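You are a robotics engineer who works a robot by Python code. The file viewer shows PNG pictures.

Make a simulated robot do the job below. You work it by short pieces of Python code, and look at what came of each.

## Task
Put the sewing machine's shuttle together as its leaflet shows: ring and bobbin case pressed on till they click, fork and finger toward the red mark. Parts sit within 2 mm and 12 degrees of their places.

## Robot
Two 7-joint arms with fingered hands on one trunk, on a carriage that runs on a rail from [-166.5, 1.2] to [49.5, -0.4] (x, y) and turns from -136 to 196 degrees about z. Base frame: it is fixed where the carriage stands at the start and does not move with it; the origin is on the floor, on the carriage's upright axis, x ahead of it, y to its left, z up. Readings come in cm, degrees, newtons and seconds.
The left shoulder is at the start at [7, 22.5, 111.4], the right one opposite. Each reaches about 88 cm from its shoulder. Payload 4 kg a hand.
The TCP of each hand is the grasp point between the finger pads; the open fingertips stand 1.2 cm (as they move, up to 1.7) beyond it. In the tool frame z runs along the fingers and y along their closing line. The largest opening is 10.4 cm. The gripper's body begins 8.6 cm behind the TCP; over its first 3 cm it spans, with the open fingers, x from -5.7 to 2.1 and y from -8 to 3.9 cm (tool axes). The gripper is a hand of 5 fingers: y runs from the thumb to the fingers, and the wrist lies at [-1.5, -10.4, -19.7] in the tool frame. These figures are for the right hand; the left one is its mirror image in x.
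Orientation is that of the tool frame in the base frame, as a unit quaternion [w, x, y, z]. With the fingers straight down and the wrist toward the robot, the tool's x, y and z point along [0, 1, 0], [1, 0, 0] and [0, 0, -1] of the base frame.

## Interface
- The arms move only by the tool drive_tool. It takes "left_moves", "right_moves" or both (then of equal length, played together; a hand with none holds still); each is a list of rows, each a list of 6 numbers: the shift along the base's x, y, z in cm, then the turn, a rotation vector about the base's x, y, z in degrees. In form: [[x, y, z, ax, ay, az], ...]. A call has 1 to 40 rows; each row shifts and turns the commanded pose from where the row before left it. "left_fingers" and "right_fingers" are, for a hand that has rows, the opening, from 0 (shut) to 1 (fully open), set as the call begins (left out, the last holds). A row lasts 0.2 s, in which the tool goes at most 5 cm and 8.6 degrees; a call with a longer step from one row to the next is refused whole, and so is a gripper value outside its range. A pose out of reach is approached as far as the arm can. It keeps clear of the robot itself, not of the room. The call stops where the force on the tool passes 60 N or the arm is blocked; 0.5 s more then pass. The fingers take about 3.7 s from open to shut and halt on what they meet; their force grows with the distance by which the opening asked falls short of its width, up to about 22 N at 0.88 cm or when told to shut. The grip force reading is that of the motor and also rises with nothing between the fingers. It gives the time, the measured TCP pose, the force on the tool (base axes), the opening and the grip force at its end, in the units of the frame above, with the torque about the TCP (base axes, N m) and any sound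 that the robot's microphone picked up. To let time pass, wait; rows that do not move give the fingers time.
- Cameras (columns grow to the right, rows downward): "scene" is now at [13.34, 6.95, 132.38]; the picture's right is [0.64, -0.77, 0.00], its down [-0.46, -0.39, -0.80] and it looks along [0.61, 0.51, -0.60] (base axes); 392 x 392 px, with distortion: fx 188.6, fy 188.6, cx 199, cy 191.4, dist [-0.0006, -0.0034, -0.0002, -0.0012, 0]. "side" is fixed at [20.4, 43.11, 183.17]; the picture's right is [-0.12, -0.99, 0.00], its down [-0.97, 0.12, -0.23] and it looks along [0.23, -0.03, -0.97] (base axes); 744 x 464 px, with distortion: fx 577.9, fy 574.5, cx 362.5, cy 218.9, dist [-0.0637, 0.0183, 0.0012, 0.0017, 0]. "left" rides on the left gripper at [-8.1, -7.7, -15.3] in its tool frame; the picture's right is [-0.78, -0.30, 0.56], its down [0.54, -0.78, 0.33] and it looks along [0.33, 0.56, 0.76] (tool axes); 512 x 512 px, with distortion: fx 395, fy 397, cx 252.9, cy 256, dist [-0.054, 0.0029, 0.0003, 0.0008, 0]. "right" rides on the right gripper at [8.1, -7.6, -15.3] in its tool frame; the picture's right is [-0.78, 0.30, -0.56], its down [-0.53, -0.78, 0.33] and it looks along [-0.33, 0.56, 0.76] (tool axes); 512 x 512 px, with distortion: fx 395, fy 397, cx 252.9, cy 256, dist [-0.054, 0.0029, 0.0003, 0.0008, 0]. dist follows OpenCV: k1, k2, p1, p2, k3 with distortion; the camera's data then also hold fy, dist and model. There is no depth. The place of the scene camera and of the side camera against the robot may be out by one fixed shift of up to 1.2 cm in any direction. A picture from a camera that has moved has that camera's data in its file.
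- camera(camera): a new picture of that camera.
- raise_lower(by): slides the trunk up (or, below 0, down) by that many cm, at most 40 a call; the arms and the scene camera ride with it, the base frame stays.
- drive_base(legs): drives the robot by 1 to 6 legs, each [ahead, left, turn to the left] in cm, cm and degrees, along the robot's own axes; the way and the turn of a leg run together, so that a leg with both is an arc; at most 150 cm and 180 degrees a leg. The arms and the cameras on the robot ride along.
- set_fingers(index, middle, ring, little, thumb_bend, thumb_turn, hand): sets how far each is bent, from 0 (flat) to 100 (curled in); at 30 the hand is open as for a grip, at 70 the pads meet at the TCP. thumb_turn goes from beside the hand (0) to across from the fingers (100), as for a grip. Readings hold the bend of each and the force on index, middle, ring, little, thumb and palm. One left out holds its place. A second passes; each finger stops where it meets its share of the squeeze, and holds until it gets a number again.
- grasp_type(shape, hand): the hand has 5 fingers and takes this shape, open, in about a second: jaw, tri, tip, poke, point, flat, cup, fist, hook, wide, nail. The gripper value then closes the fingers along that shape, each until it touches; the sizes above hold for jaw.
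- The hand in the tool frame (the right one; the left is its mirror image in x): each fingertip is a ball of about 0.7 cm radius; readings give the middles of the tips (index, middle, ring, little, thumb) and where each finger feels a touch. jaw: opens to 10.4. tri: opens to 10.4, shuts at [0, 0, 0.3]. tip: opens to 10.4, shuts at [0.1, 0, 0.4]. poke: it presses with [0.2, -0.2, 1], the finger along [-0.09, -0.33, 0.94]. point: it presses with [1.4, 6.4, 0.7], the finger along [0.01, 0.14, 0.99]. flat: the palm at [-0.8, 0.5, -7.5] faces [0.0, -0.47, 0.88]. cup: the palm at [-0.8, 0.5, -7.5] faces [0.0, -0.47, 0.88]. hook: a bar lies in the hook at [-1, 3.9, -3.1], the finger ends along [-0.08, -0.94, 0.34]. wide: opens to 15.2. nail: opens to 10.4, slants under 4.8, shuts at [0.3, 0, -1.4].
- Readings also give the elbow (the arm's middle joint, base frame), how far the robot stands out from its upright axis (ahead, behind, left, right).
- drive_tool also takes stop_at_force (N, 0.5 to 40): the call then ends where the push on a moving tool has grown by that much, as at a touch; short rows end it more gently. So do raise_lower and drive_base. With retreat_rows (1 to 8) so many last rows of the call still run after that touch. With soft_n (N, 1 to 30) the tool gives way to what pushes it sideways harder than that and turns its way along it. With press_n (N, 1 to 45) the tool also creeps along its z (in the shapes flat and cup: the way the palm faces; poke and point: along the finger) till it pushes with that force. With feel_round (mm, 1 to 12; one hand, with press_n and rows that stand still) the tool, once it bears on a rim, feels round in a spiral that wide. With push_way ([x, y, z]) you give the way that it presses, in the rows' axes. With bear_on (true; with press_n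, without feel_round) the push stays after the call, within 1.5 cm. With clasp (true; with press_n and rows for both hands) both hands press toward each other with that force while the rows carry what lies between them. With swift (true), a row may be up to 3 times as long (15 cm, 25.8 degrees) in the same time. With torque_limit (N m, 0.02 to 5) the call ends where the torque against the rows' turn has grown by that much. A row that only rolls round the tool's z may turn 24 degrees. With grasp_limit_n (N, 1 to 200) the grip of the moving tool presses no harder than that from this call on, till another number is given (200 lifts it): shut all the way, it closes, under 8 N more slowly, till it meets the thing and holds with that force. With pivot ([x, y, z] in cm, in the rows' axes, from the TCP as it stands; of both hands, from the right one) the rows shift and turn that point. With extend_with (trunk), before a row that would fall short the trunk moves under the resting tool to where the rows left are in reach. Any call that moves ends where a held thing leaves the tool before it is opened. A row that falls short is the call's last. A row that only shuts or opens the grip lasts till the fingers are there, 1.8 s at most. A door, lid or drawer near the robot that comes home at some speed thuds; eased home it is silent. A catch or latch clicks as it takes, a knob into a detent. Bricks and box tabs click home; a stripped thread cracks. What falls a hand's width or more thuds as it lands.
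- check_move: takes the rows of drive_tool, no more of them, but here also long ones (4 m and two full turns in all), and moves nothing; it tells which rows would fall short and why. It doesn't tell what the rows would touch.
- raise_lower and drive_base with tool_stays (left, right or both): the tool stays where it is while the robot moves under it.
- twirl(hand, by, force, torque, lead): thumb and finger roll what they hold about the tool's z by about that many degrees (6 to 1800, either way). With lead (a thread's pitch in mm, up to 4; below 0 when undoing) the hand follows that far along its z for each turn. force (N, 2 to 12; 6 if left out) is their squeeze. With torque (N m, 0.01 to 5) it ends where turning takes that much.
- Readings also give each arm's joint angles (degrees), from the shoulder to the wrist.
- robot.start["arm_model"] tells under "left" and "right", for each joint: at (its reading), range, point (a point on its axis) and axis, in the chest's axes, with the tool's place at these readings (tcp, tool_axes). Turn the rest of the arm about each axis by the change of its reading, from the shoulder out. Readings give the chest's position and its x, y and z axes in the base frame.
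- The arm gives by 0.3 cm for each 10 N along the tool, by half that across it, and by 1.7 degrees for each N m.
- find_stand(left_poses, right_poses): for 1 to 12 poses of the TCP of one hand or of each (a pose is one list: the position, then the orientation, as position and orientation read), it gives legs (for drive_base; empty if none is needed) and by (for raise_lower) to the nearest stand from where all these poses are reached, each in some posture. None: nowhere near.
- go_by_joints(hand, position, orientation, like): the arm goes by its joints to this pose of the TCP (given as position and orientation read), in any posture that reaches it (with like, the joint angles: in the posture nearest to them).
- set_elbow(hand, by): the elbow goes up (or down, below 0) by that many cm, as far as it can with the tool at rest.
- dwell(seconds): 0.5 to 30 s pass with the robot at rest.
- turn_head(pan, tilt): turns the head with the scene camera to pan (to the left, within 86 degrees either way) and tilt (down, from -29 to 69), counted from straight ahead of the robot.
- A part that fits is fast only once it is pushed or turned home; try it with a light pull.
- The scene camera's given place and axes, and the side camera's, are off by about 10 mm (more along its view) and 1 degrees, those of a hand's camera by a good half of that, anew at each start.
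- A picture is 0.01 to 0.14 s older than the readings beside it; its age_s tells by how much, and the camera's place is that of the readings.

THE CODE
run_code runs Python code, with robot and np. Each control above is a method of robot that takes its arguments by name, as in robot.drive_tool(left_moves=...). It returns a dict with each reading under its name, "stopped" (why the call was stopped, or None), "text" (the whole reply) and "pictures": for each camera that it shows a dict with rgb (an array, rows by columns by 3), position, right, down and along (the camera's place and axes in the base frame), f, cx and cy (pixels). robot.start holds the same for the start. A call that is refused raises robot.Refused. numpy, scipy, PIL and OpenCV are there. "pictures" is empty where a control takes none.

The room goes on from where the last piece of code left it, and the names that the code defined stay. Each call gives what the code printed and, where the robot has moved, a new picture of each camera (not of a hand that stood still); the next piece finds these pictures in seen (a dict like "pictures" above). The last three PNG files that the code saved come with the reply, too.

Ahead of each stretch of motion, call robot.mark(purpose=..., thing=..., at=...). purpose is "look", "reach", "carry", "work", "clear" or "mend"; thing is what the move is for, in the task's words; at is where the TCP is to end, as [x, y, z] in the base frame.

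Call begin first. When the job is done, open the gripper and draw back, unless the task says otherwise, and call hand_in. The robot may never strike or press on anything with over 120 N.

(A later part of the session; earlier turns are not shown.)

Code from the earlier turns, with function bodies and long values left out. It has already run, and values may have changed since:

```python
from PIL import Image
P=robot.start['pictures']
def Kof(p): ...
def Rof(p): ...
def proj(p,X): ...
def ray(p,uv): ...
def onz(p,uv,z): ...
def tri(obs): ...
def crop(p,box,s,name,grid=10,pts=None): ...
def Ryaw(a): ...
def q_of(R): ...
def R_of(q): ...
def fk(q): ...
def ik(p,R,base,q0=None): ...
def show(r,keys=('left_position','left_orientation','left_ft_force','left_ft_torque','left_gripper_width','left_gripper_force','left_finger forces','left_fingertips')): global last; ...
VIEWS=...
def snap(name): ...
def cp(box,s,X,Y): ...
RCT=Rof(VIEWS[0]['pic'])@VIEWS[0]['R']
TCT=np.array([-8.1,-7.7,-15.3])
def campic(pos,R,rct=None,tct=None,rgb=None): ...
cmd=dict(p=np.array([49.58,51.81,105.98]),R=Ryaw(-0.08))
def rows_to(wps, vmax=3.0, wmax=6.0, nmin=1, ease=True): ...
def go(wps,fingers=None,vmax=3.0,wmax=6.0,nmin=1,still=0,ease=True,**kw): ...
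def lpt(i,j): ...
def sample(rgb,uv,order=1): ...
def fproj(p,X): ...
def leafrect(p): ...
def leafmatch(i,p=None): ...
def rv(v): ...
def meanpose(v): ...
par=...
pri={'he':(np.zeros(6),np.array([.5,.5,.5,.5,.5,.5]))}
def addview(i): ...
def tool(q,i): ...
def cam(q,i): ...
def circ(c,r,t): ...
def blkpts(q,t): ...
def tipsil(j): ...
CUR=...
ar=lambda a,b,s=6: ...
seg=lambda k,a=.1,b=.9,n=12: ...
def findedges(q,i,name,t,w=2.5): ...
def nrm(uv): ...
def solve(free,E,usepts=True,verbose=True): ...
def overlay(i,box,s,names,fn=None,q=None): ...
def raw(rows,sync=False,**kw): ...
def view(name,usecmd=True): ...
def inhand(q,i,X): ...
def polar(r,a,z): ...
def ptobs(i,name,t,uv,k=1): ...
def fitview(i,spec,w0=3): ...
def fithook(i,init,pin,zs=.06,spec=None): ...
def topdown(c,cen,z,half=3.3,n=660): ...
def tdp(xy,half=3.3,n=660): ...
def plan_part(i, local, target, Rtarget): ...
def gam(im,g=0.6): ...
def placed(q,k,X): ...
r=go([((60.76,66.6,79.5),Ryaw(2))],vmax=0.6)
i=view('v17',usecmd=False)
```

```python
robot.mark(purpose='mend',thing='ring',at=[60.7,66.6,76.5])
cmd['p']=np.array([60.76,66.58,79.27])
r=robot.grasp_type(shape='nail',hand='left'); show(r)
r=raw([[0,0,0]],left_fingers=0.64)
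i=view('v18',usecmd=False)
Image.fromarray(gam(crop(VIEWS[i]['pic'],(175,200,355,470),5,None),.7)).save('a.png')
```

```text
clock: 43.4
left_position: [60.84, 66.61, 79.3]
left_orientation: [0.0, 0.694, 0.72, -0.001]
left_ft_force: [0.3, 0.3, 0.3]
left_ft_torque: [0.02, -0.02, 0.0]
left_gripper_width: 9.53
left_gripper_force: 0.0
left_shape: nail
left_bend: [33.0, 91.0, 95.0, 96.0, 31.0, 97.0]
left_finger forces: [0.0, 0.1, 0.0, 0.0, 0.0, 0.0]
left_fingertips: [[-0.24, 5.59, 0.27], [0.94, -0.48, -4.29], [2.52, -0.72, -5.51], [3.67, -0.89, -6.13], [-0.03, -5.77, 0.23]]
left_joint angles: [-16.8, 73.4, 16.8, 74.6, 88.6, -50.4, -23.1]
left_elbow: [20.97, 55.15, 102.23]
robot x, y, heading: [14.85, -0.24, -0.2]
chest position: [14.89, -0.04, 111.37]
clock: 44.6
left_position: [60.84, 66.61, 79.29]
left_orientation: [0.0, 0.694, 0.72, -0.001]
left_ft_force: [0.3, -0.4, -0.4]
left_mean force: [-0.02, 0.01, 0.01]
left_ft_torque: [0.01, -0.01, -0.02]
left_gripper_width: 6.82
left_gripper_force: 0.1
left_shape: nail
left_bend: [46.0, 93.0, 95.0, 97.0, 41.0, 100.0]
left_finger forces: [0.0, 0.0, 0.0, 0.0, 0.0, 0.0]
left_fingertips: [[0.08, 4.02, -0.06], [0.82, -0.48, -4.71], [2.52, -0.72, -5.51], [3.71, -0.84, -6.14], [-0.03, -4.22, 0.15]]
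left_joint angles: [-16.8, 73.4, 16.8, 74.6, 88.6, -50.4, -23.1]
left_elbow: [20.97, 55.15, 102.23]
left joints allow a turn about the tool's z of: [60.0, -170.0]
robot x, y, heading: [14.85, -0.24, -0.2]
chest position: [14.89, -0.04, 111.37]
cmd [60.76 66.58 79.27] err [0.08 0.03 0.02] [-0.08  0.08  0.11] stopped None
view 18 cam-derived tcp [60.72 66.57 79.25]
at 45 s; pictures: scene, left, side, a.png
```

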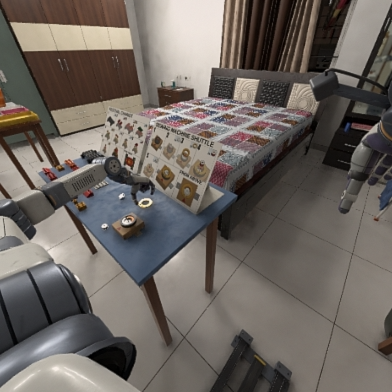

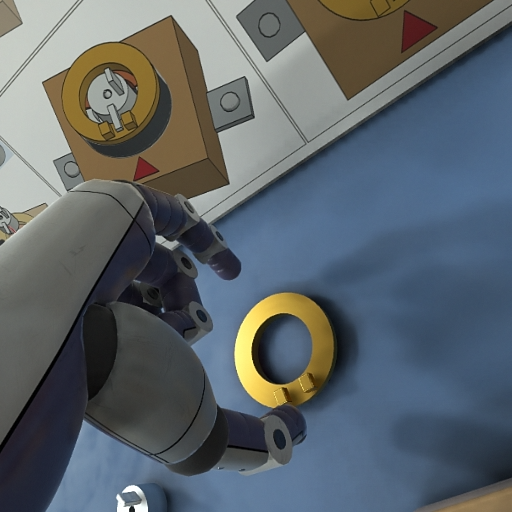

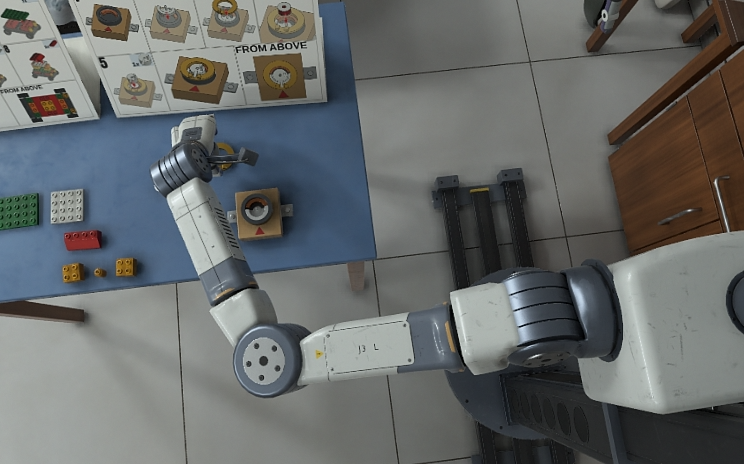

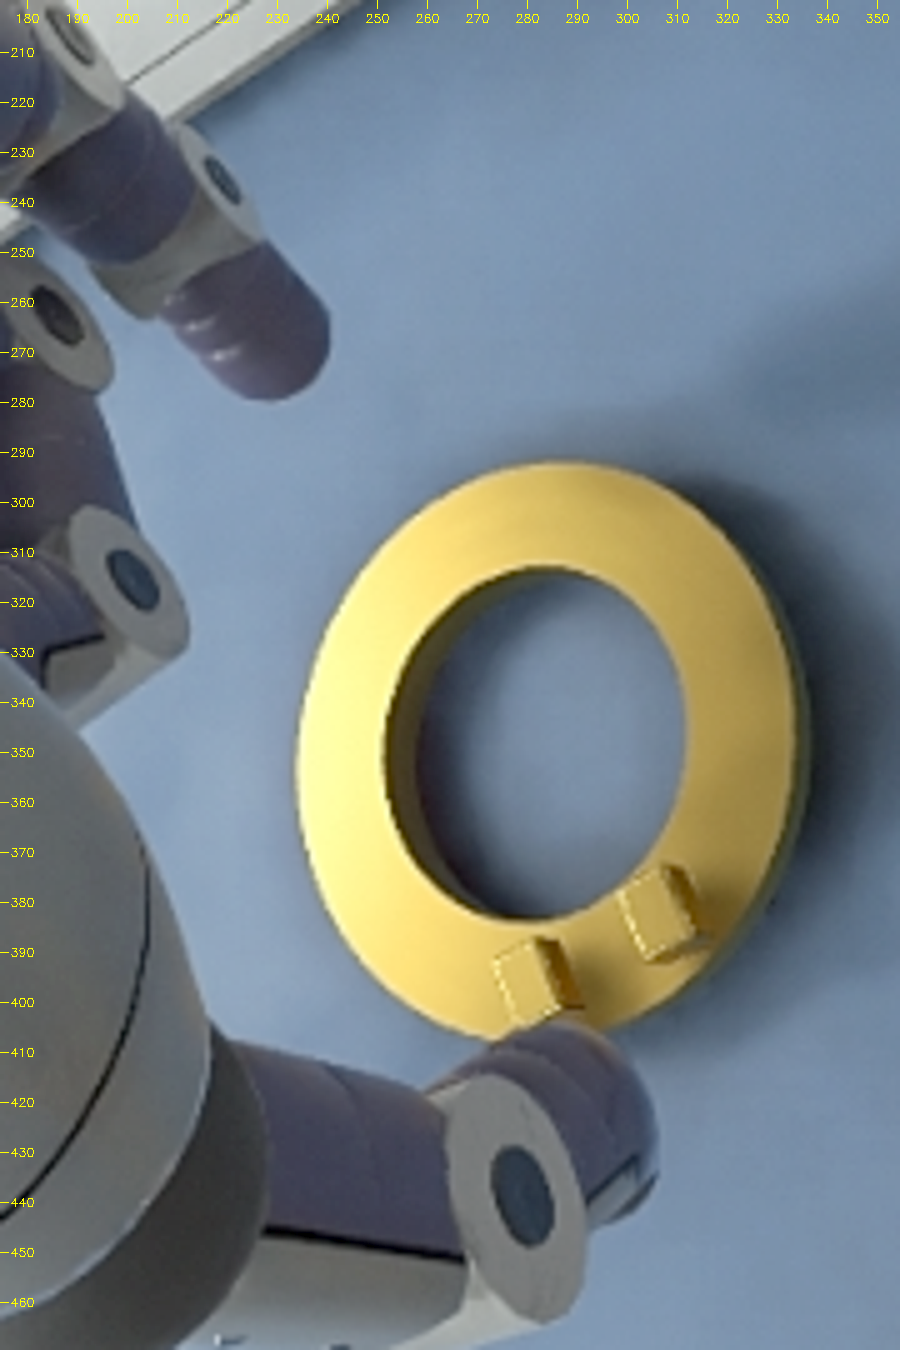

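```python
CT=campic([0,0,0],np.eye(3),rv(par['he'][:3])@RCT,TCT+par['he'][3:])
def onx(uv,x):
    d=ray(CT,uv)[0];o=CT['position'];return o+d*(x-o[0])/d[0]
def slant(j,uvI,uvT,wi=.8,wt=.95):
    t=VIEWS[j]['tips'];a=onx(uvI,t[0][0]-wi)-t[0];b=onx(uvT,t[4][0]-wt)-t[4]
    print(j,'index',a,round(np.degrees(np.arctan2(a[1],-a[2]))),round(np.hypot(*a[1:]),2),'thumb',b,round(np.degrees(np.arctan2(-b[1],-b[2]))),round(np.hypot(*b[1:]),2))
for wi,wt in ((.7,.85),(.85,1.0)):
    slant(1,(219.5,226),(289.7,449),wi,wt)
    slant(2,(237,271.3),(266.5,381.5),wi,wt)
    slant(3,(240.5,279),(263.4,370),wi,wt)
    slant(16,(244,245),(279,418.5),wi,wt)
    slant(17,(249.3,260),(269.5,393),wi,wt)
    slant(18,(219,236),(279,439),wi,wt)
print('thumb nail corner v1',[onx((319,490),x)-VIEWS[1]['tips'][4] for x in(-.4,-.55)],[onx((295.5,495.5),x)-VIEWS[1]['tips'][4] for x in(.4,.55)])
print('thumb nail corner v18',[onx((305.5,436),x)-VIEWS[18]['tips'][4] for x in(-.4,-.55)])
ring0=par['ring'].copy()
print(leafmatch(18))
par['ring2']=par['ring'][:2].copy()
CUR['r2O']=lambda q,i,t,c:circ([*q['ring2'],q['ring'][2]],q['ring'][3],t);CUR['r2I']=lambda q,i,t,c:circ([*q['ring2'],q['ring'][2]],q['ring'][4],t)
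for it,w in enumerate((4,2,1.5)): solve(['ring2'],[findedges(par,18,'r2O',ar(-130,140),w),findedges(par,18,'r2I',ar(-140,170),w)],False,it==2)
print(tool(par,18)[0])
Image.fromarray(np.hstack([gam(crop(VIEWS[18]['pic'],b,11,None),.55) for b in ((185,220,250,290),(250,395,315,465))])).save('a.png')
Image.fromarray(np.hstack([gam(crop(P['right'],b,9,None),.8) for b in ((255,200,325,270),(185,415,255,485))])).save('b.png')
```

```text
1 index [-0.7  -0.07 -1.07] -4 1.07 thumb [-0.85  0.51 -1.94] -15 2.01
2 index [-0.7   1.18 -0.99] 50 1.53 thumb [-0.85 -1.05 -1.85] 30 2.13
3 index [-0.7   1.13 -1.05] 47 1.54 thumb [-0.85 -0.95 -1.91] 26 2.13
16 index [-0.7   0.8  -1.23] 33 1.47 thumb [-0.85 -0.66 -2.22] 17 2.31
17 index [-0.7   1.07 -1.04] 46 1.49 thumb [-0.85 -1.15 -1.91] 31 2.22
18 index [-0.7   1.04 -1.  ] 46 1.44 thumb [-0.85 -0.79 -2.37] 18 2.5
1 index [-0.85 -0.34 -1.36] -14 1.4 thumb [-1.    0.47 -2.22] -12 2.27
2 index [-0.85  0.97 -1.28] 37 1.6 thumb [-1.   -1.14 -2.12] 28 2.41
3 index [-0.85  0.93 -1.34] 35 1.63 thumb [-1.   -1.05 -2.18] 26 2.42
16 index [-0.85  0.55 -1.56] 19 1.65 thumb [-1.   -0.72 -2.49] 16 2.59
17 index [-0.85  0.83 -1.37] 31 1.6 thumb [-1.   -1.23 -2.18] 29 2.5
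18 index [-0.85  0.79 -1.28] 32 1.5 thumb [-1.   -0.84 -2.64] 18 2.77
thumb nail corner v1 [array([-0.39, -0.93,  0.03]), array([-0.54, -0.94, -0.27])] [array([ 0.41, -0.82, -0.39]), array([ 0.56, -0.81, -0.12])]
thumb nail corner v18 [array([-0.37, -0.59,  0.65]), array([-0.52, -0.63,  0.34])]
3
ring2 [60.547, 66.66] +- [0. 0.]
[(18, 'r2O', 46, 0.12), (18, 'r2I', 52, 0.12)]
[60.78 66.59 79.27]
at 45 s; pictures: a.png, b.png
```

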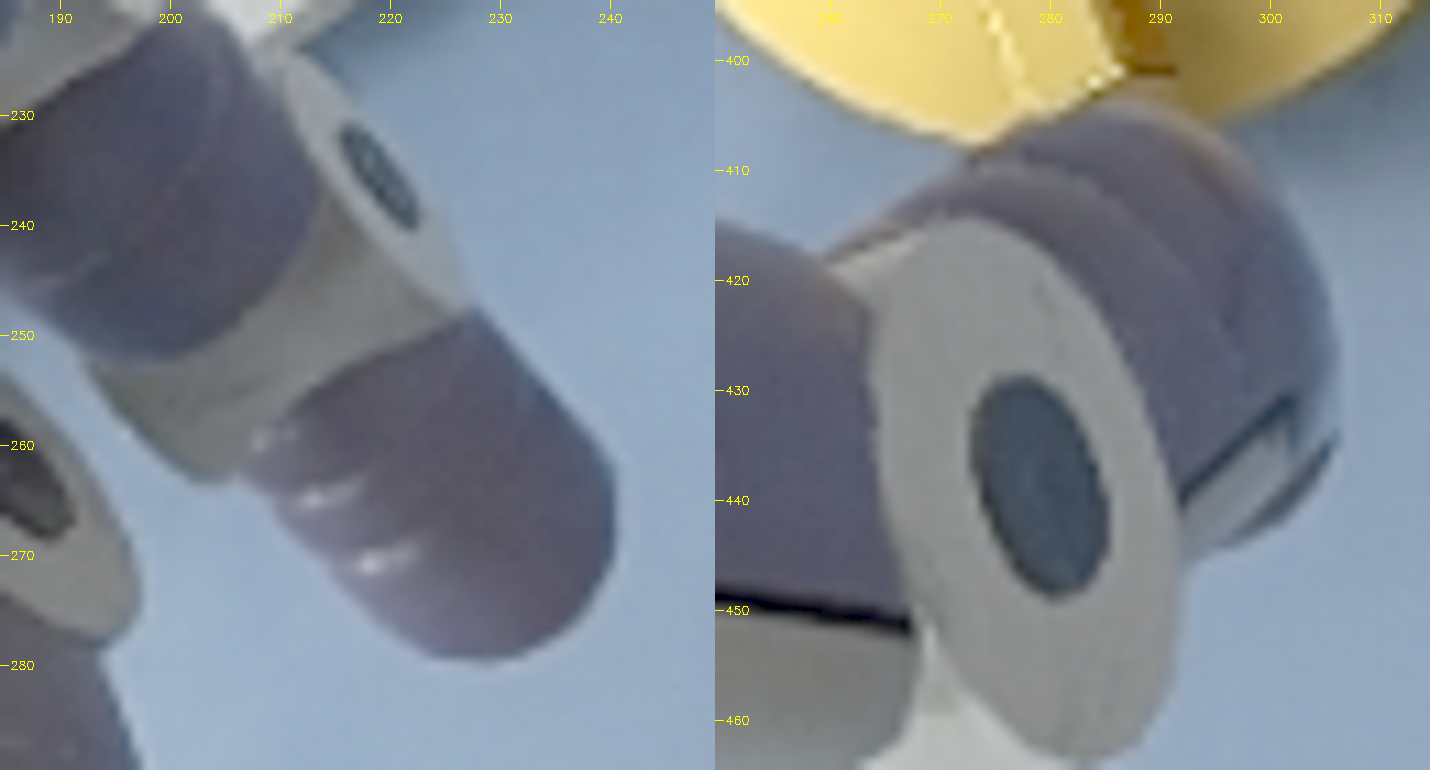

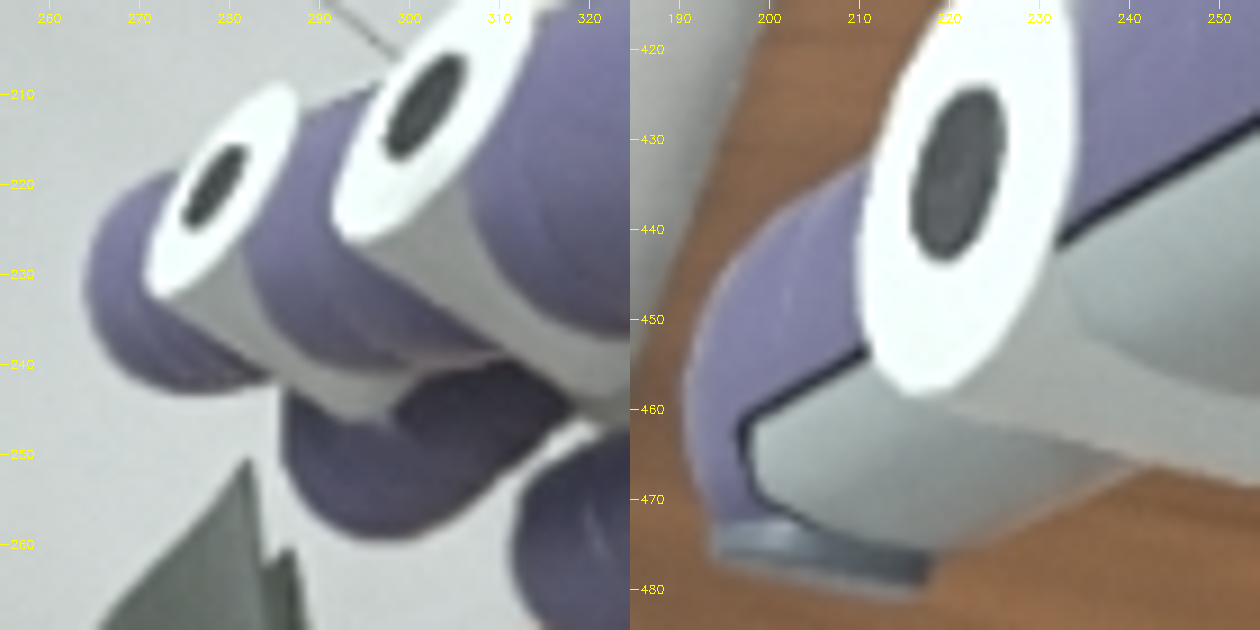

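```python
robot.mark(purpose='mend',thing='ring',at=[60.55,66.66,77.0])
r=robot.grasp_type(shape='tip',hand='left'); last=r
r=go([((60.45,66.70,77.3),Ryaw(2))],fingers=0.61,vmax=0.5,nmin=6)
r=raw([[0,0,0]]*4,press_n=4,sync=True)
i=view('v19',usecmd=False)
fitview(i,[('r2O',ar(-130,100)),('r2I',ar(-140,170))],5)
overlay(i,(195,240,355,450),6,['r2O','r2I'],'a.png');
```

```text
clock: 47.1
left_position: [60.68, 66.62, 77.18]
left_orientation: [0.0, 0.694, 0.72, -0.001]
left_ft_force: [0.1, -0.5, 0.0]
left_ft_torque: [-0.07, 0.04, 0.02]
left_gripper_width: 6.56
left_gripper_force: 0.0
left_shape: tip
left_bend: [45.0, 93.0, 95.0, 96.0, 44.0, 100.0]
left_finger forces: [0.1, 0.1, 0.0, 0.0, 0.0, 0.1]
left_fingertips: [[-0.01, 3.89, 0.41], [0.87, -0.39, -4.7], [2.5, -0.72, -5.58], [3.63, -0.84, -6.22], [-0.08, -4.01, 0.33]]
left_joint angles: [-15.0, 71.7, 14.2, 73.1, 88.4, -49.1, -24.8]
left_elbow: [20.69, 54.91, 100.94]
left joints allow a turn about the tool's z of: [60.0, -170.0]
robot x, y, heading: [14.85, -0.24, -0.2]
chest position: [14.9, -0.04, 111.37]
cmd [60.45 66.7  77.3 ] err [ 0.23 -0.08 -0.12] [-0.08  0.08  0.11] stopped None
clock: 48.3
left_position: [60.66, 66.57, 77.07]
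left_orientation: [0.002, 0.694, 0.72, 0.002]
left_ft_force: [-1.1, -0.4, 5.5]
left_mean force: [-0.48, 0.07, 3.1]
left_ft_torque: [0.01, -0.15, -0.02]
left_gripper_width: 6.09
left_gripper_force: 0.1
left_shape: tip
left_bend: [46.0, 93.0, 95.0, 96.0, 47.0, 100.0]
left_finger forces: [4.2, 0.0, 0.0, 0.0, 0.0, 0.0]
left_fingertips: [[-0.03, 3.82, 0.39], [0.87, -0.39, -4.7], [2.5, -0.72, -5.58], [3.63, -0.84, -6.22], [-0.03, -3.86, 0.18]]
left_touch: [[-0.25, 4.2, 1.18], -, -, -, -]
left_joint angles: [-14.6, 71.4, 13.9, 72.9, 88.3, -48.8, -25.2]
left_elbow: [21.3, 54.59, 101.24]
left joints allow a turn about the tool's z of: [60.0, -170.0]
robot x, y, heading: [14.85, -0.24, -0.2]
chest position: [14.84, -0.09, 111.37]
cmd [60.45 66.7  77.3 ] err [ 0.21 -0.13 -0.23] [ 0.01 -0.32  0.11] stopped None
view 19 cam-derived tcp [60.59 66.61 77.06]
v19 [-0.0, 0.006, -0.001, -0.034, 0.153, 0.083] +- [0.1  0.11 0.12 0.01 0.01 0.02]
[(19, 'r2O', 39, 0.16), (19, 'r2I', 52, 0.16)]
tool [60.59 66.74 77.15] [-0.04 -0.27  2.11]
at 48 s; pictures: scene, left, side, a.png
```

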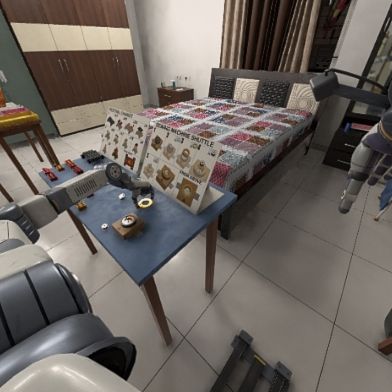

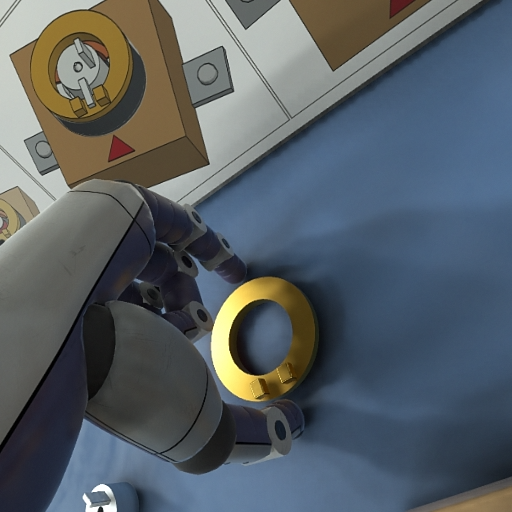

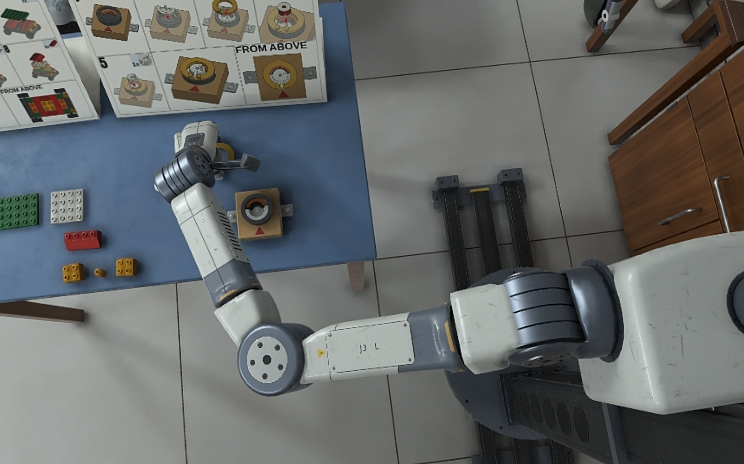

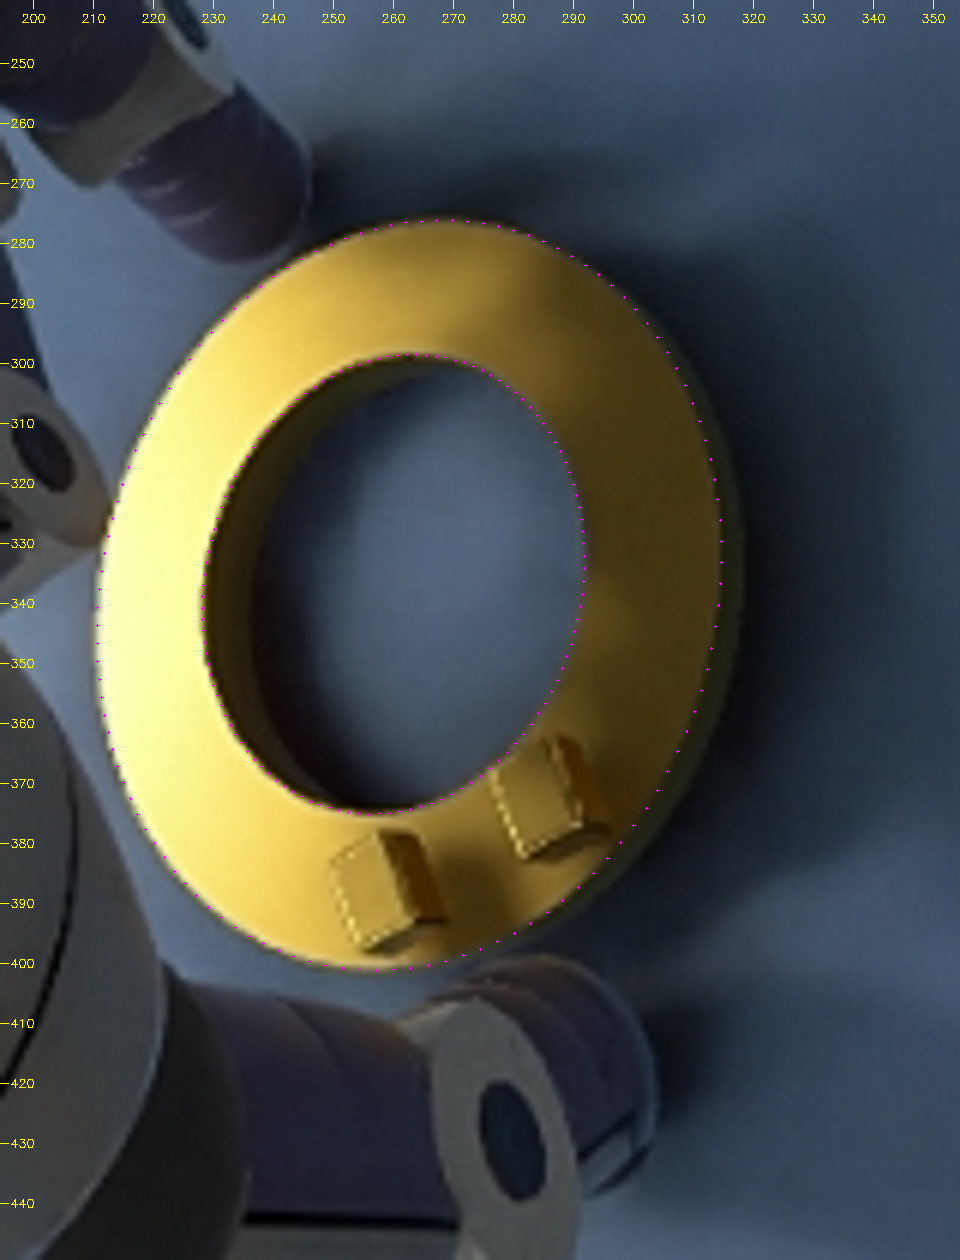

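```python
r=raw([[0,0,-.05,0,-.8,0]]*2+[[0,0,0]]*2,press_n=7,sync=True)
r=raw([[0,0,0]]*3,left_fingers=0.0,grasp_limit_n=8,press_n=7,sync=True)
i=view('v20',usecmd=False)
overlay(i,(195,240,355,450),6,['r2O','r2I'],'a.png');
```

```text
clock: 49.3
left_position: [60.74, 66.58, 77.23]
left_orientation: [0.005, 0.695, 0.719, 0.006]
left_ft_force: [0.5, 0.1, 7.0]
left_mean force: [1.03, 0.43, 8.37]
left_ft_torque: [-0.03, 0.33, 0.0]
left_gripper_width: 6.46
left_gripper_force: 0.0
left_shape: tip
left_bend: [45.0, 93.0, 95.0, 96.0, 44.0, 100.0]
left_finger forces: [0.0, 0.0, 0.0, 0.1, 6.7, 0.0]
left_fingertips: [[-0.03, 3.9, 0.39], [0.87, -0.39, -4.7], [2.5, -0.72, -5.58], [3.63, -0.84, -6.22], [-0.01, -3.8, 0.31]]
left_touch: [-, -, -, -, [-0.35, -4.39, 1.12]]
left_joint angles: [-15.5, 71.0, 15.1, 73.2, 88.4, -48.3, -25.6]
left_elbow: [20.71, 54.75, 100.9]
left joints allow a turn about the tool's z of: [60.0, -170.0]
robot x, y, heading: [14.86, -0.24, -0.2]
chest position: [14.86, -0.27, 111.46]
cmd [60.45 66.7  76.97] err [ 0.29 -0.12  0.26] [ 0.1   0.71 -0.05] stopped None
clock: 51.0
left_position: [60.73, 66.57, 77.14]
left_orientation: [0.006, 0.695, 0.719, 0.007]
left_ft_force: [-2.7, 1.4, 7.4]
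left_mean force: [-1.24, -0.14, 6.6]
left_ft_torque: [-0.03, 0.25, 0.03]
left_gripper_width: 5.17
left_gripper_force: 4.6
left_shape: tip
left_bend: [53.0, 97.0, 99.0, 100.0, 50.0, 100.0]
left_finger forces: [3.5, 0.1, 0.0, 0.0, 9.3, 0.0]
left_fingertips: [[0.0, 2.82, 0.36], [0.91, -0.32, -5.3], [2.58, -0.76, -6.05], [3.53, -0.67, -6.73], [0.05, -3.85, 0.32]]
left_touch: [[0.01, 2.5, 0.66], -, -, -, [-0.27, -3.86, 0.81]]
left_joint angles: [-15.8, 70.9, 15.4, 73.4, 88.3, -48.2, -25.7]
left_elbow: [20.9, 54.83, 100.78]
left joints allow a turn about the tool's z of: [60.0, -170.0]
robot x, y, heading: [14.85, -0.24, -0.2]
chest position: [14.83, -0.23, 111.46]
cmd [60.45 66.7  77.23] err [ 0.28 -0.13 -0.09] [ 0.1   0.55 -0.05] stopped None
view 20 cam-derived tcp [60.57 66.51 77.16]
at 51 s; pictures: scene, left, side, a.png
```

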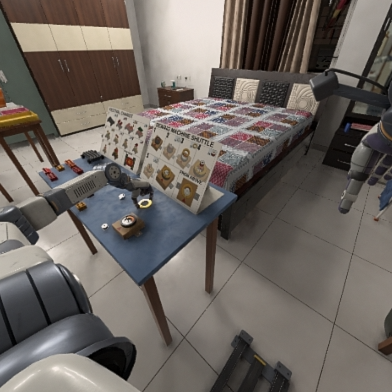

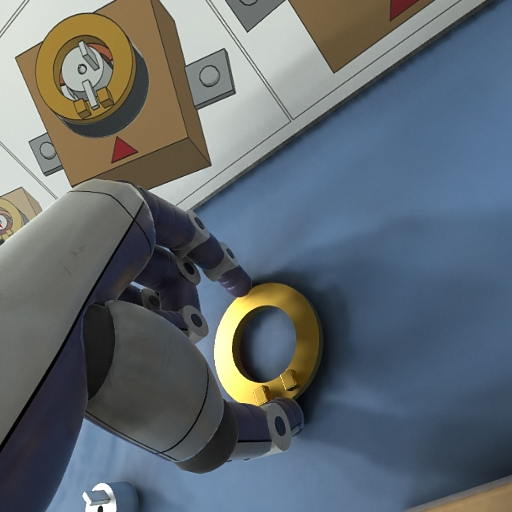

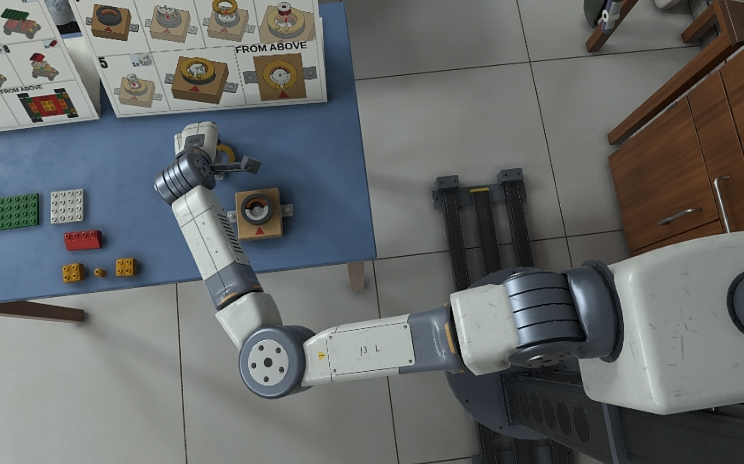

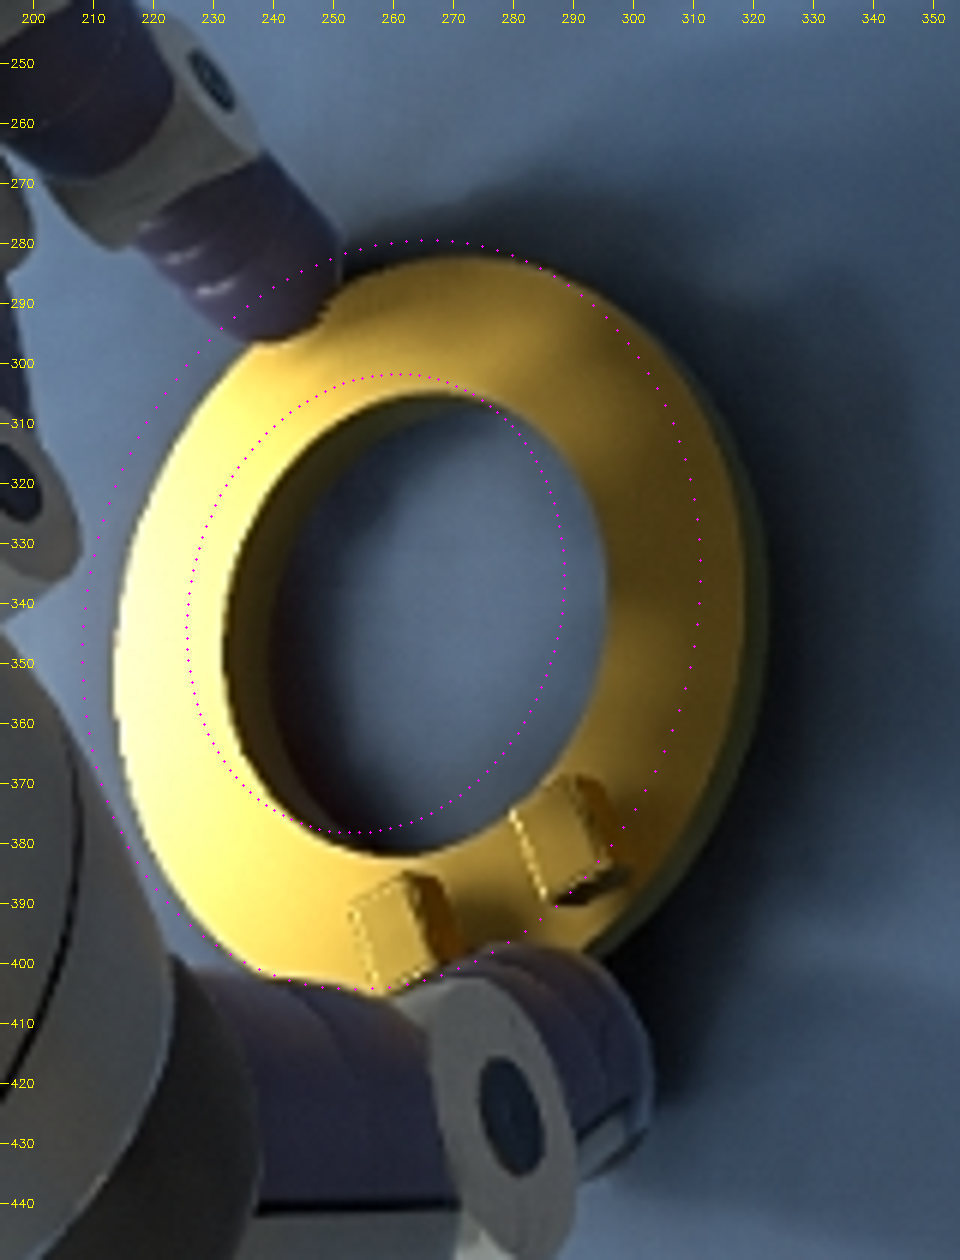

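```python
CUR['g_O']=lambda q,i,t,c:inhand(q,i,circ([0,0,0],q['ring'][3],t));CUR['g_I']=lambda q,i,t,c:inhand(q,i,circ([0,0,0],q['ring'][4],t))
CUR['g_Ib']=lambda q,i,t,c:inhand(q,i,circ([0,0,-.637],q['ring'][4],t))
def fitring(i,init,zs=.1,w0=5,spec=None):
    par['h%d'%i]=np.array(init,float);pri['h%d'%i]=(np.array(init,float),np.array([8,8,.1,.5,.5,zs]))
    for it,w in enumerate((w0,2,1.5)):
        Eh=[findedges(par,i,n,t,w) for n,t in spec or [('g_O',np.r_[ar(-140,-20),ar(25,120)]),('g_I',ar(-140,170))]+([('g_Ib',ar(10,100))] if it==2 else [])]
        solve(['h%d'%i],Eh,False,it==2)
def fittips(i):
    pri['t%d'%i]=(np.zeros(6),np.array([.04,.15,.15]*2))
    for it,w in enumerate((3,1.5)): solve(['t%d'%i],[findedges(par,i,'idx',ar(0,130,10),w),findedges(par,i,'thb',ar(-80,10,10),w)],False,False)
    print('tips',VIEWS[i]['tips'][[0,4]]+par['t%d'%i].reshape(2,3))
for j,init in ((15,[0,0,0,-.1,.1,-.5]),(16,[0,0,0,-.2,.1,-.55]),(19,[0,0,0,0,-.1,-.45]),(20,[0,1,0,-.4,-.1,-.5])):
    print('--',j);fitring(j,init);fittips(j)
overlay(20,(195,240,355,450),6,['g_O','g_I','idx','thb'],'a.png');
```

```text
-- 15
h15 [-0.076, -0.219, -0.0, -0.088, 0.135, -0.49] +- [0.21 0.25 0.1  0.01 0.01 0.03]
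[(15, 'g_O', 37, 0.36), (15, 'g_I', 52, 0.13), (15, 'g_Ib', 10, 0.14)]
tips [[-0.81  4.11  0.41]
 [-0.03 -4.25  0.26]]
-- 16
h16 [0.046, -0.152, -0.0, -0.168, 0.165, -0.545] +- [0.22 0.25 0.1  0.01 0.01 0.03]
[(16, 'g_O', 35, 0.45), (16, 'g_I', 52, 0.12), (16, 'g_Ib', 13, 0.32)]
tips [[-0.94  2.93  0.28]
 [-0.13 -3.65  0.13]]
-- 19
h19 [0.083, 0.214, -0.0, -0.044, -0.079, -0.441] +- [0.21 0.25 0.1  0.01 0.01 0.02]
[(19, 'g_O', 37, 0.16), (19, 'g_I', 52, 0.15), (19, 'g_Ib', 9, 0.13)]
tips [[-0.02  3.82  0.33]
 [-0.03 -3.98  0.17]]
-- 20
h20 [0.076, 1.126, 0.0, -0.397, -0.106, -0.496] +- [0.21 0.25 0.1  0.01 0.01 0.02]
[(20, 'g_O', 37, 0.16), (20, 'g_I', 52, 0.13), (20, 'g_Ib', 10, 0.1)]
tips [[-0.02  3.01  0.41]
 [ 0.05 -3.86  0.34]]
at 51 s; pictures: a.png
```

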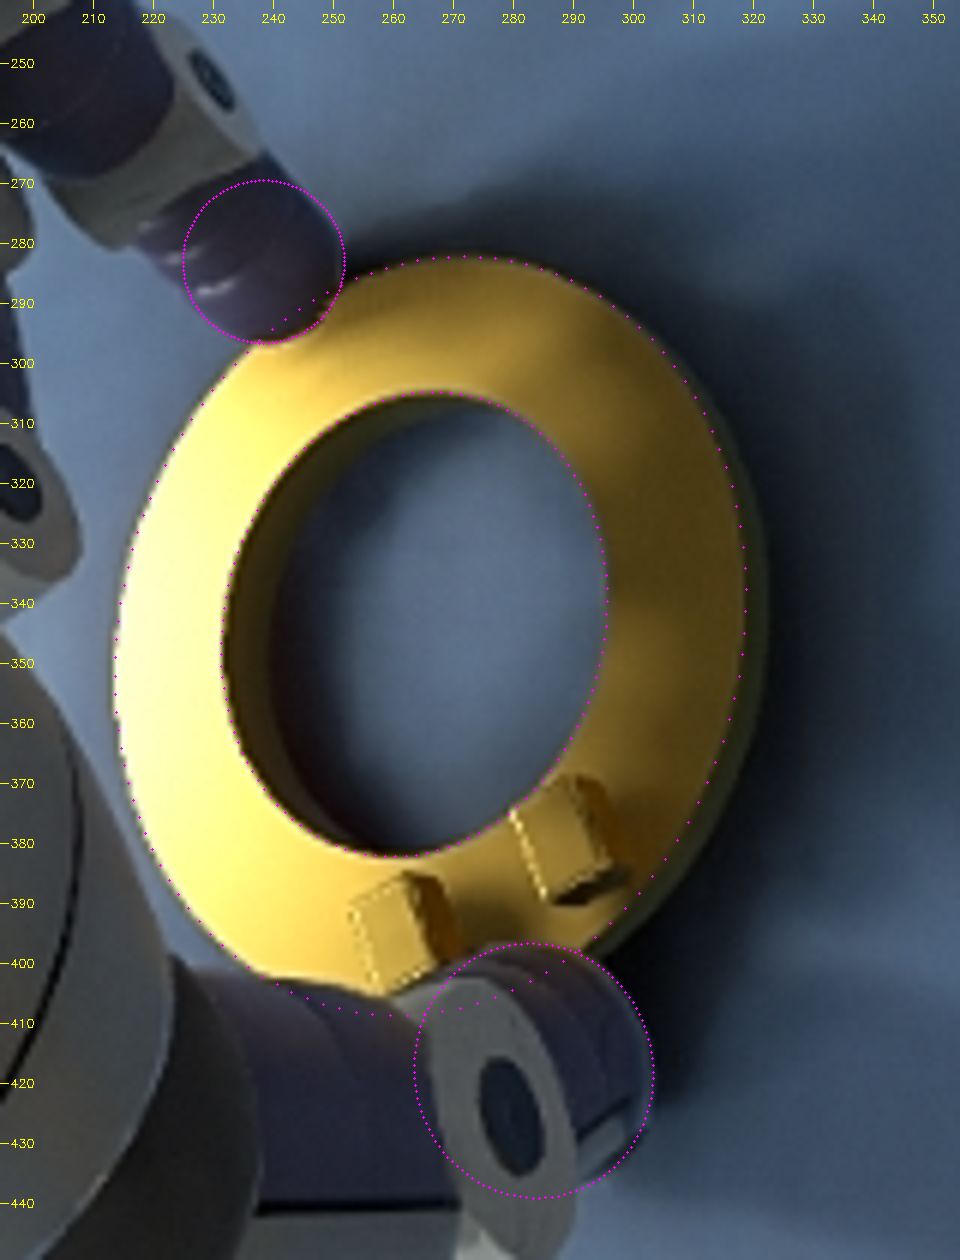

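```python
r=raw([[0,0,0,0,.45,0]]*3+[[0,0,0]]*2,press_n=8,grasp_limit_n=1.5,left_fingers=0.0,sync=True)
```

```text
clock: 52.6
left_position: [60.76, 66.57, 77.09]
left_orientation: [0.002, 0.697, 0.717, 0.003]
left_ft_force: [-1.0, -0.3, 9.2]
left_mean force: [-1.01, -0.47, 7.95]
left_ft_torque: [-0.03, -0.02, -0.06]
left_gripper_width: 5.24
left_gripper_force: 0.9
left_shape: tip
left_bend: [52.0, 96.0, 98.0, 99.0, 49.0, 100.0]
left_finger forces: [6.7, 0.0, 0.0, 0.0, 6.1, 0.0]
left_fingertips: [[0.02, 2.97, 0.48], [0.99, -0.31, -5.08], [2.45, -0.68, -5.86], [3.61, -0.69, -6.41], [-0.06, -3.87, 0.29]]
left_touch: [[-0.23, 2.97, 0.91], -, -, -, [-0.29, -3.74, 0.79]]
left_joint angles: [-14.5, 71.2, 14.0, 72.8, 88.3, -48.7, -25.6]
left_elbow: [21.31, 54.46, 101.03]
left joints allow a turn about the tool's z of: [60.0, -170.0]
robot x, y, heading: [14.85, -0.24, -0.2]
chest position: [14.81, -0.29, 111.46]
cmd [60.45 66.7  77.14] err [ 0.31 -0.13 -0.05] [ 0.09 -0.15 -0.38] stopped None
at 53 s; pictures: scene, side
```

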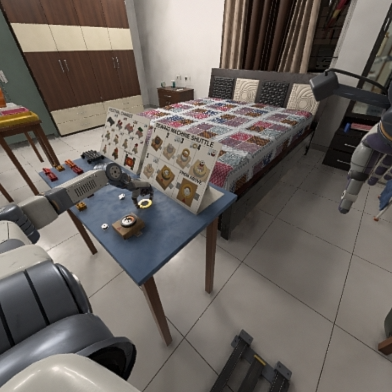

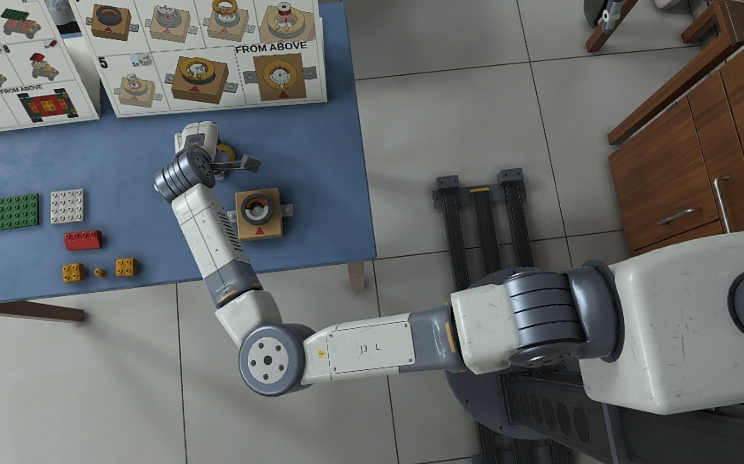

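```python
i=view('v21',usecmd=False);fitring(i,[0,.5,0,-.4,-.1,-.45]);fittips(i)
r=raw([[0,0,0],[0,0,0],[0,0,.3],[0,0,.4],[0,0,.4],[0,0,.2]],grasp_limit_n=5,left_fingers=0.0,sync=True)
i=view('v22',usecmd=False)
overlay(i,(195,240,355,450),6,['r2O'],'a.png');
if not r['stopped']: fitring(i,[0,.5,0,-.4,-.1,-.5]);fittips(i)
```

```text
view 21 cam-derived tcp [60.53 66.61 77.07]
h21 [-0.073, 0.424, 0.0, -0.406, -0.118, -0.446] +- [0.21 0.24 0.1  0.01 0.01 0.02]
[(21, 'g_O', 37, 0.19), (21, 'g_I', 52, 0.15), (21, 'g_Ib', 13, 0.12)]
tips [[ 0.02  3.09  0.4 ]
 [-0.04 -3.93  0.19]]
clock: 54.5
left_position: [60.64, 66.66, 77.99]
left_orientation: [0.001, 0.696, 0.718, 0.001]
left_ft_force: [0.0, -0.4, 2.1]
left_ft_torque: [0.04, 0.1, 0.0]
left_gripper_width: 3.98
left_gripper_force: 5.1
left_shape: tip
left_bend: [57.0, 99.0, 100.0, 100.0, 52.0, 100.0]
left_finger forces: [3.1, 0.0, 0.0, 0.0, 4.3, 0.1]
left_fingertips: [[0.03, 2.22, 0.27], [0.96, -0.33, -5.77], [2.47, -0.45, -6.47], [3.62, -0.6, -6.86], [0.05, -2.91, 0.26]]
left_touch: [[-0.12, 2.42, 1.14], -, -, -, [0.2, -3.1, 1.01]]
left_joint angles: [-15.9, 72.0, 15.8, 73.7, 88.2, -49.6, -24.6]
left_elbow: [21.0, 55.33, 101.41]
left joints allow a turn about the tool's z of: [60.0, -170.0]
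robot x, y, heading: [14.85, -0.24, -0.2]
chest position: [14.9, -0.23, 111.48]
cmd [60.45 66.7  78.39] err [ 0.19 -0.04 -0.4 ] [ 0.    0.09 -0.22] stopped None
view 22 cam-derived tcp [60.61 66.5  77.91]
h22 [-1.051, -3.098, 0.0, -0.483, -0.07, -1.096] +- [0.25 0.26 0.1  0.01 0.01 0.03]
[(22, 'g_O', 35, 0.19), (22, 'g_I', 51, 0.27), (22, 'g_Ib', 16, 0.11)]
tips [[ 0.    2.38  0.4 ]
 [ 0.03 -2.98  0.39]]
at 54 s; pictures: scene, left, side, a.png
```

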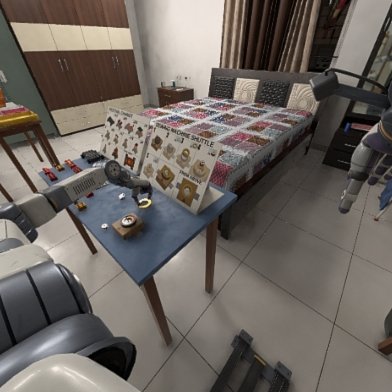

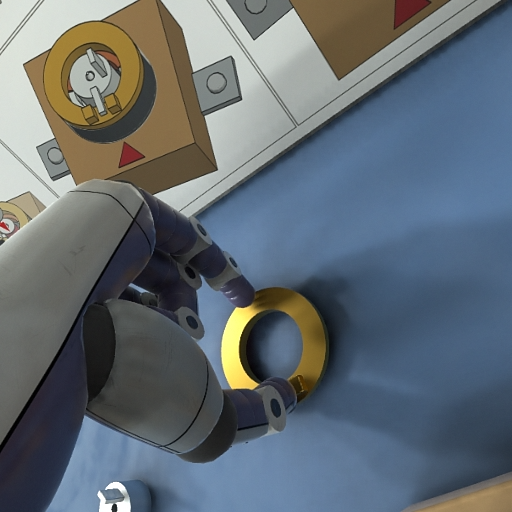

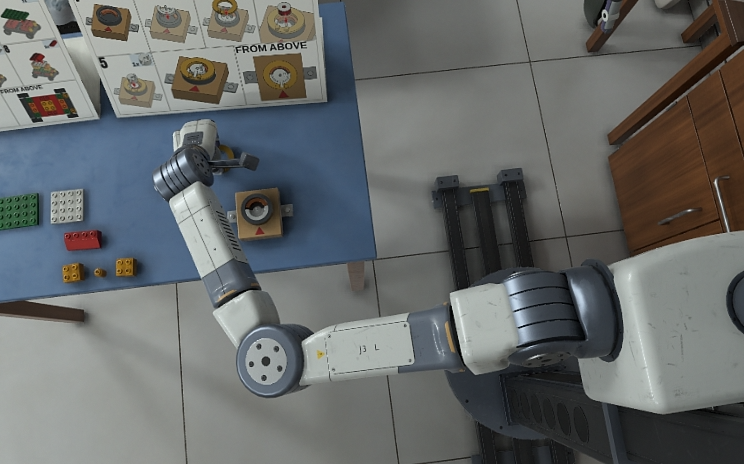

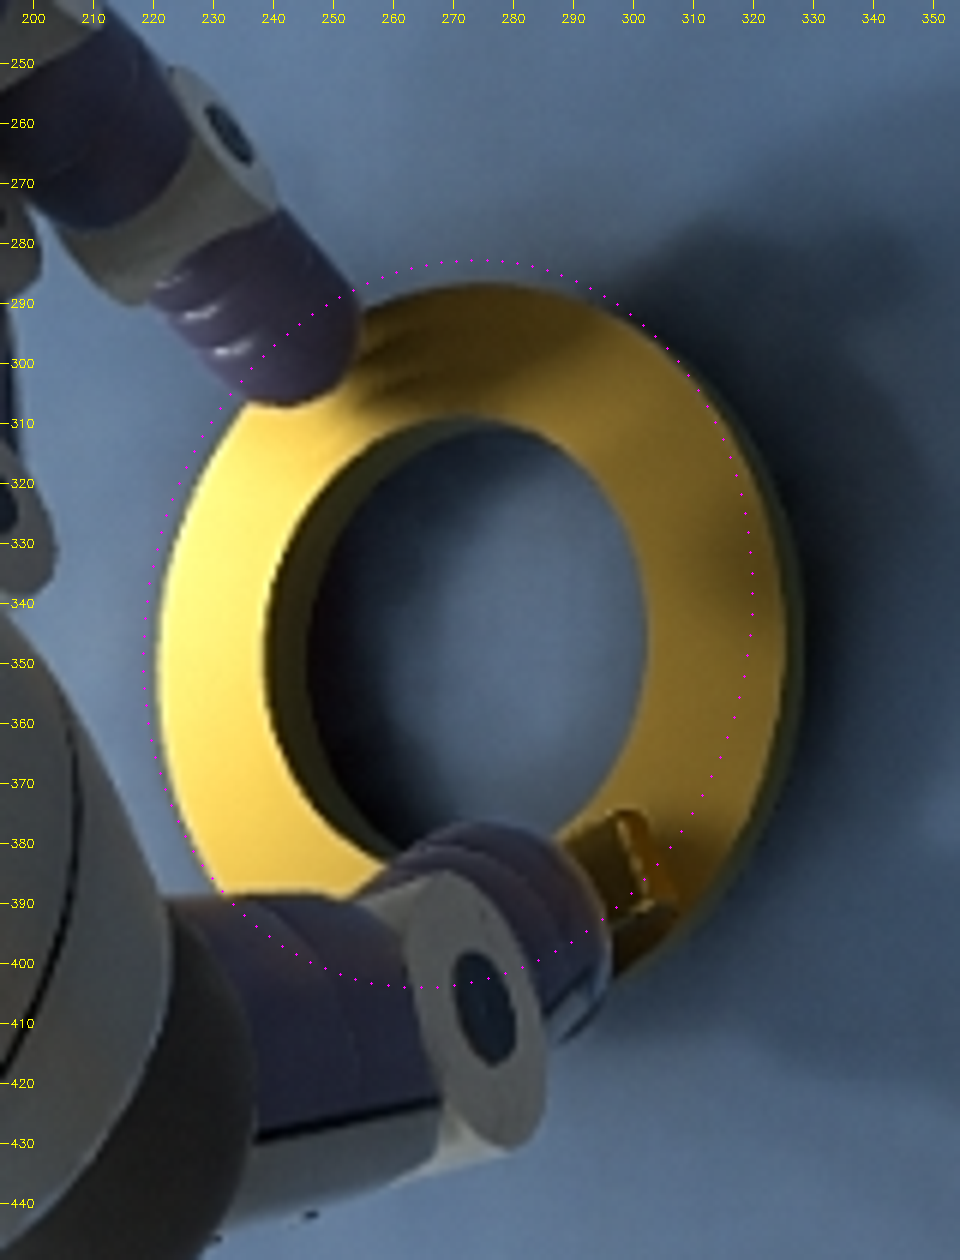

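```python
robot.mark(purpose='mend',thing='ring',at=[60.15,66.55,77.0])
r=robot.grasp_type(shape='nail',hand='left'); show(r)
cmd['p']=np.array([60.58,66.62,77.98])
r=go([((60.4,66.6,78.8),Ryaw(12)),((60.2,66.5,78.9),Ryaw(44))],fingers=0.47,vmax=.6,wmax=6)
i=view('v23',usecmd=False)
Image.fromarray(gam(crop(VIEWS[i]['pic'],(175,200,355,470),5,None),.7)).save('a.png')
```

```text
clock: 55.4
left_position: [60.68, 66.71, 77.84]
left_orientation: [0.001, 0.696, 0.718, 0.001]
left_ft_force: [0.3, 0.7, -0.4]
left_ft_torque: [0.03, 0.02, 0.03]
left_gripper_width: 9.61
left_gripper_force: 0.0
left_shape: nail
left_bend: [32.0, 93.0, 97.0, 97.0, 34.0, 98.0]
left_finger forces: [0.0, 0.0, 0.0, 0.1, 0.0, 0.1]
left_fingertips: [[0.03, 5.56, 0.38], [0.89, -0.46, -4.72], [2.52, -0.68, -5.93], [3.56, -0.82, -6.35], [0.12, -5.59, 0.24]]
left_joint angles: [-15.9, 71.9, 15.7, 73.7, 88.2, -49.6, -24.6]
left_elbow: [20.75, 54.79, 101.44]
robot x, y, heading: [14.85, -0.24, -0.2]
chest position: [14.91, -0.2, 111.47]
clock: 58.0
left_position: [60.24, 66.57, 78.87]
left_orientation: [0.002, 0.391, 0.92, 0.001]
left_ft_force: [-0.5, 0.0, -0.3]
left_ft_torque: [0.02, 0.02, -0.01]
left_gripper_width: 5.16
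left_gripper_force: 4.4
left_shape: nail
left_bend: [62.0, 99.0, 100.0, 100.0, 40.0, 100.0]
left_finger forces: [0.0, 0.0, 0.0, 0.0, 0.0, 0.0]
left_fingertips: [[-0.09, 2.79, -1.07], [0.93, -0.34, -5.61], [2.43, -0.58, -6.32], [3.6, -0.73, -6.93], [-0.03, -2.92, -1.28]]
left_joint angles: [-22.0, 73.2, 17.3, 89.0, 47.9, -56.4, 47.4]
left_elbow: [20.33, 54.88, 102.16]
left joints allow a turn about the tool's z of: [110.0, -130.0]
robot x, y, heading: [14.85, -0.24, -0.2]
chest position: [14.92, -0.21, 111.49]
cmd [60.2 66.5 78.9] err [ 0.04  0.07 -0.03] [ 0.02 -0.26 -0.05] stopped None
view 23 cam-derived tcp [60.19 66.51 78.91]
at 58 s; pictures: scene, left, side, a.png
```

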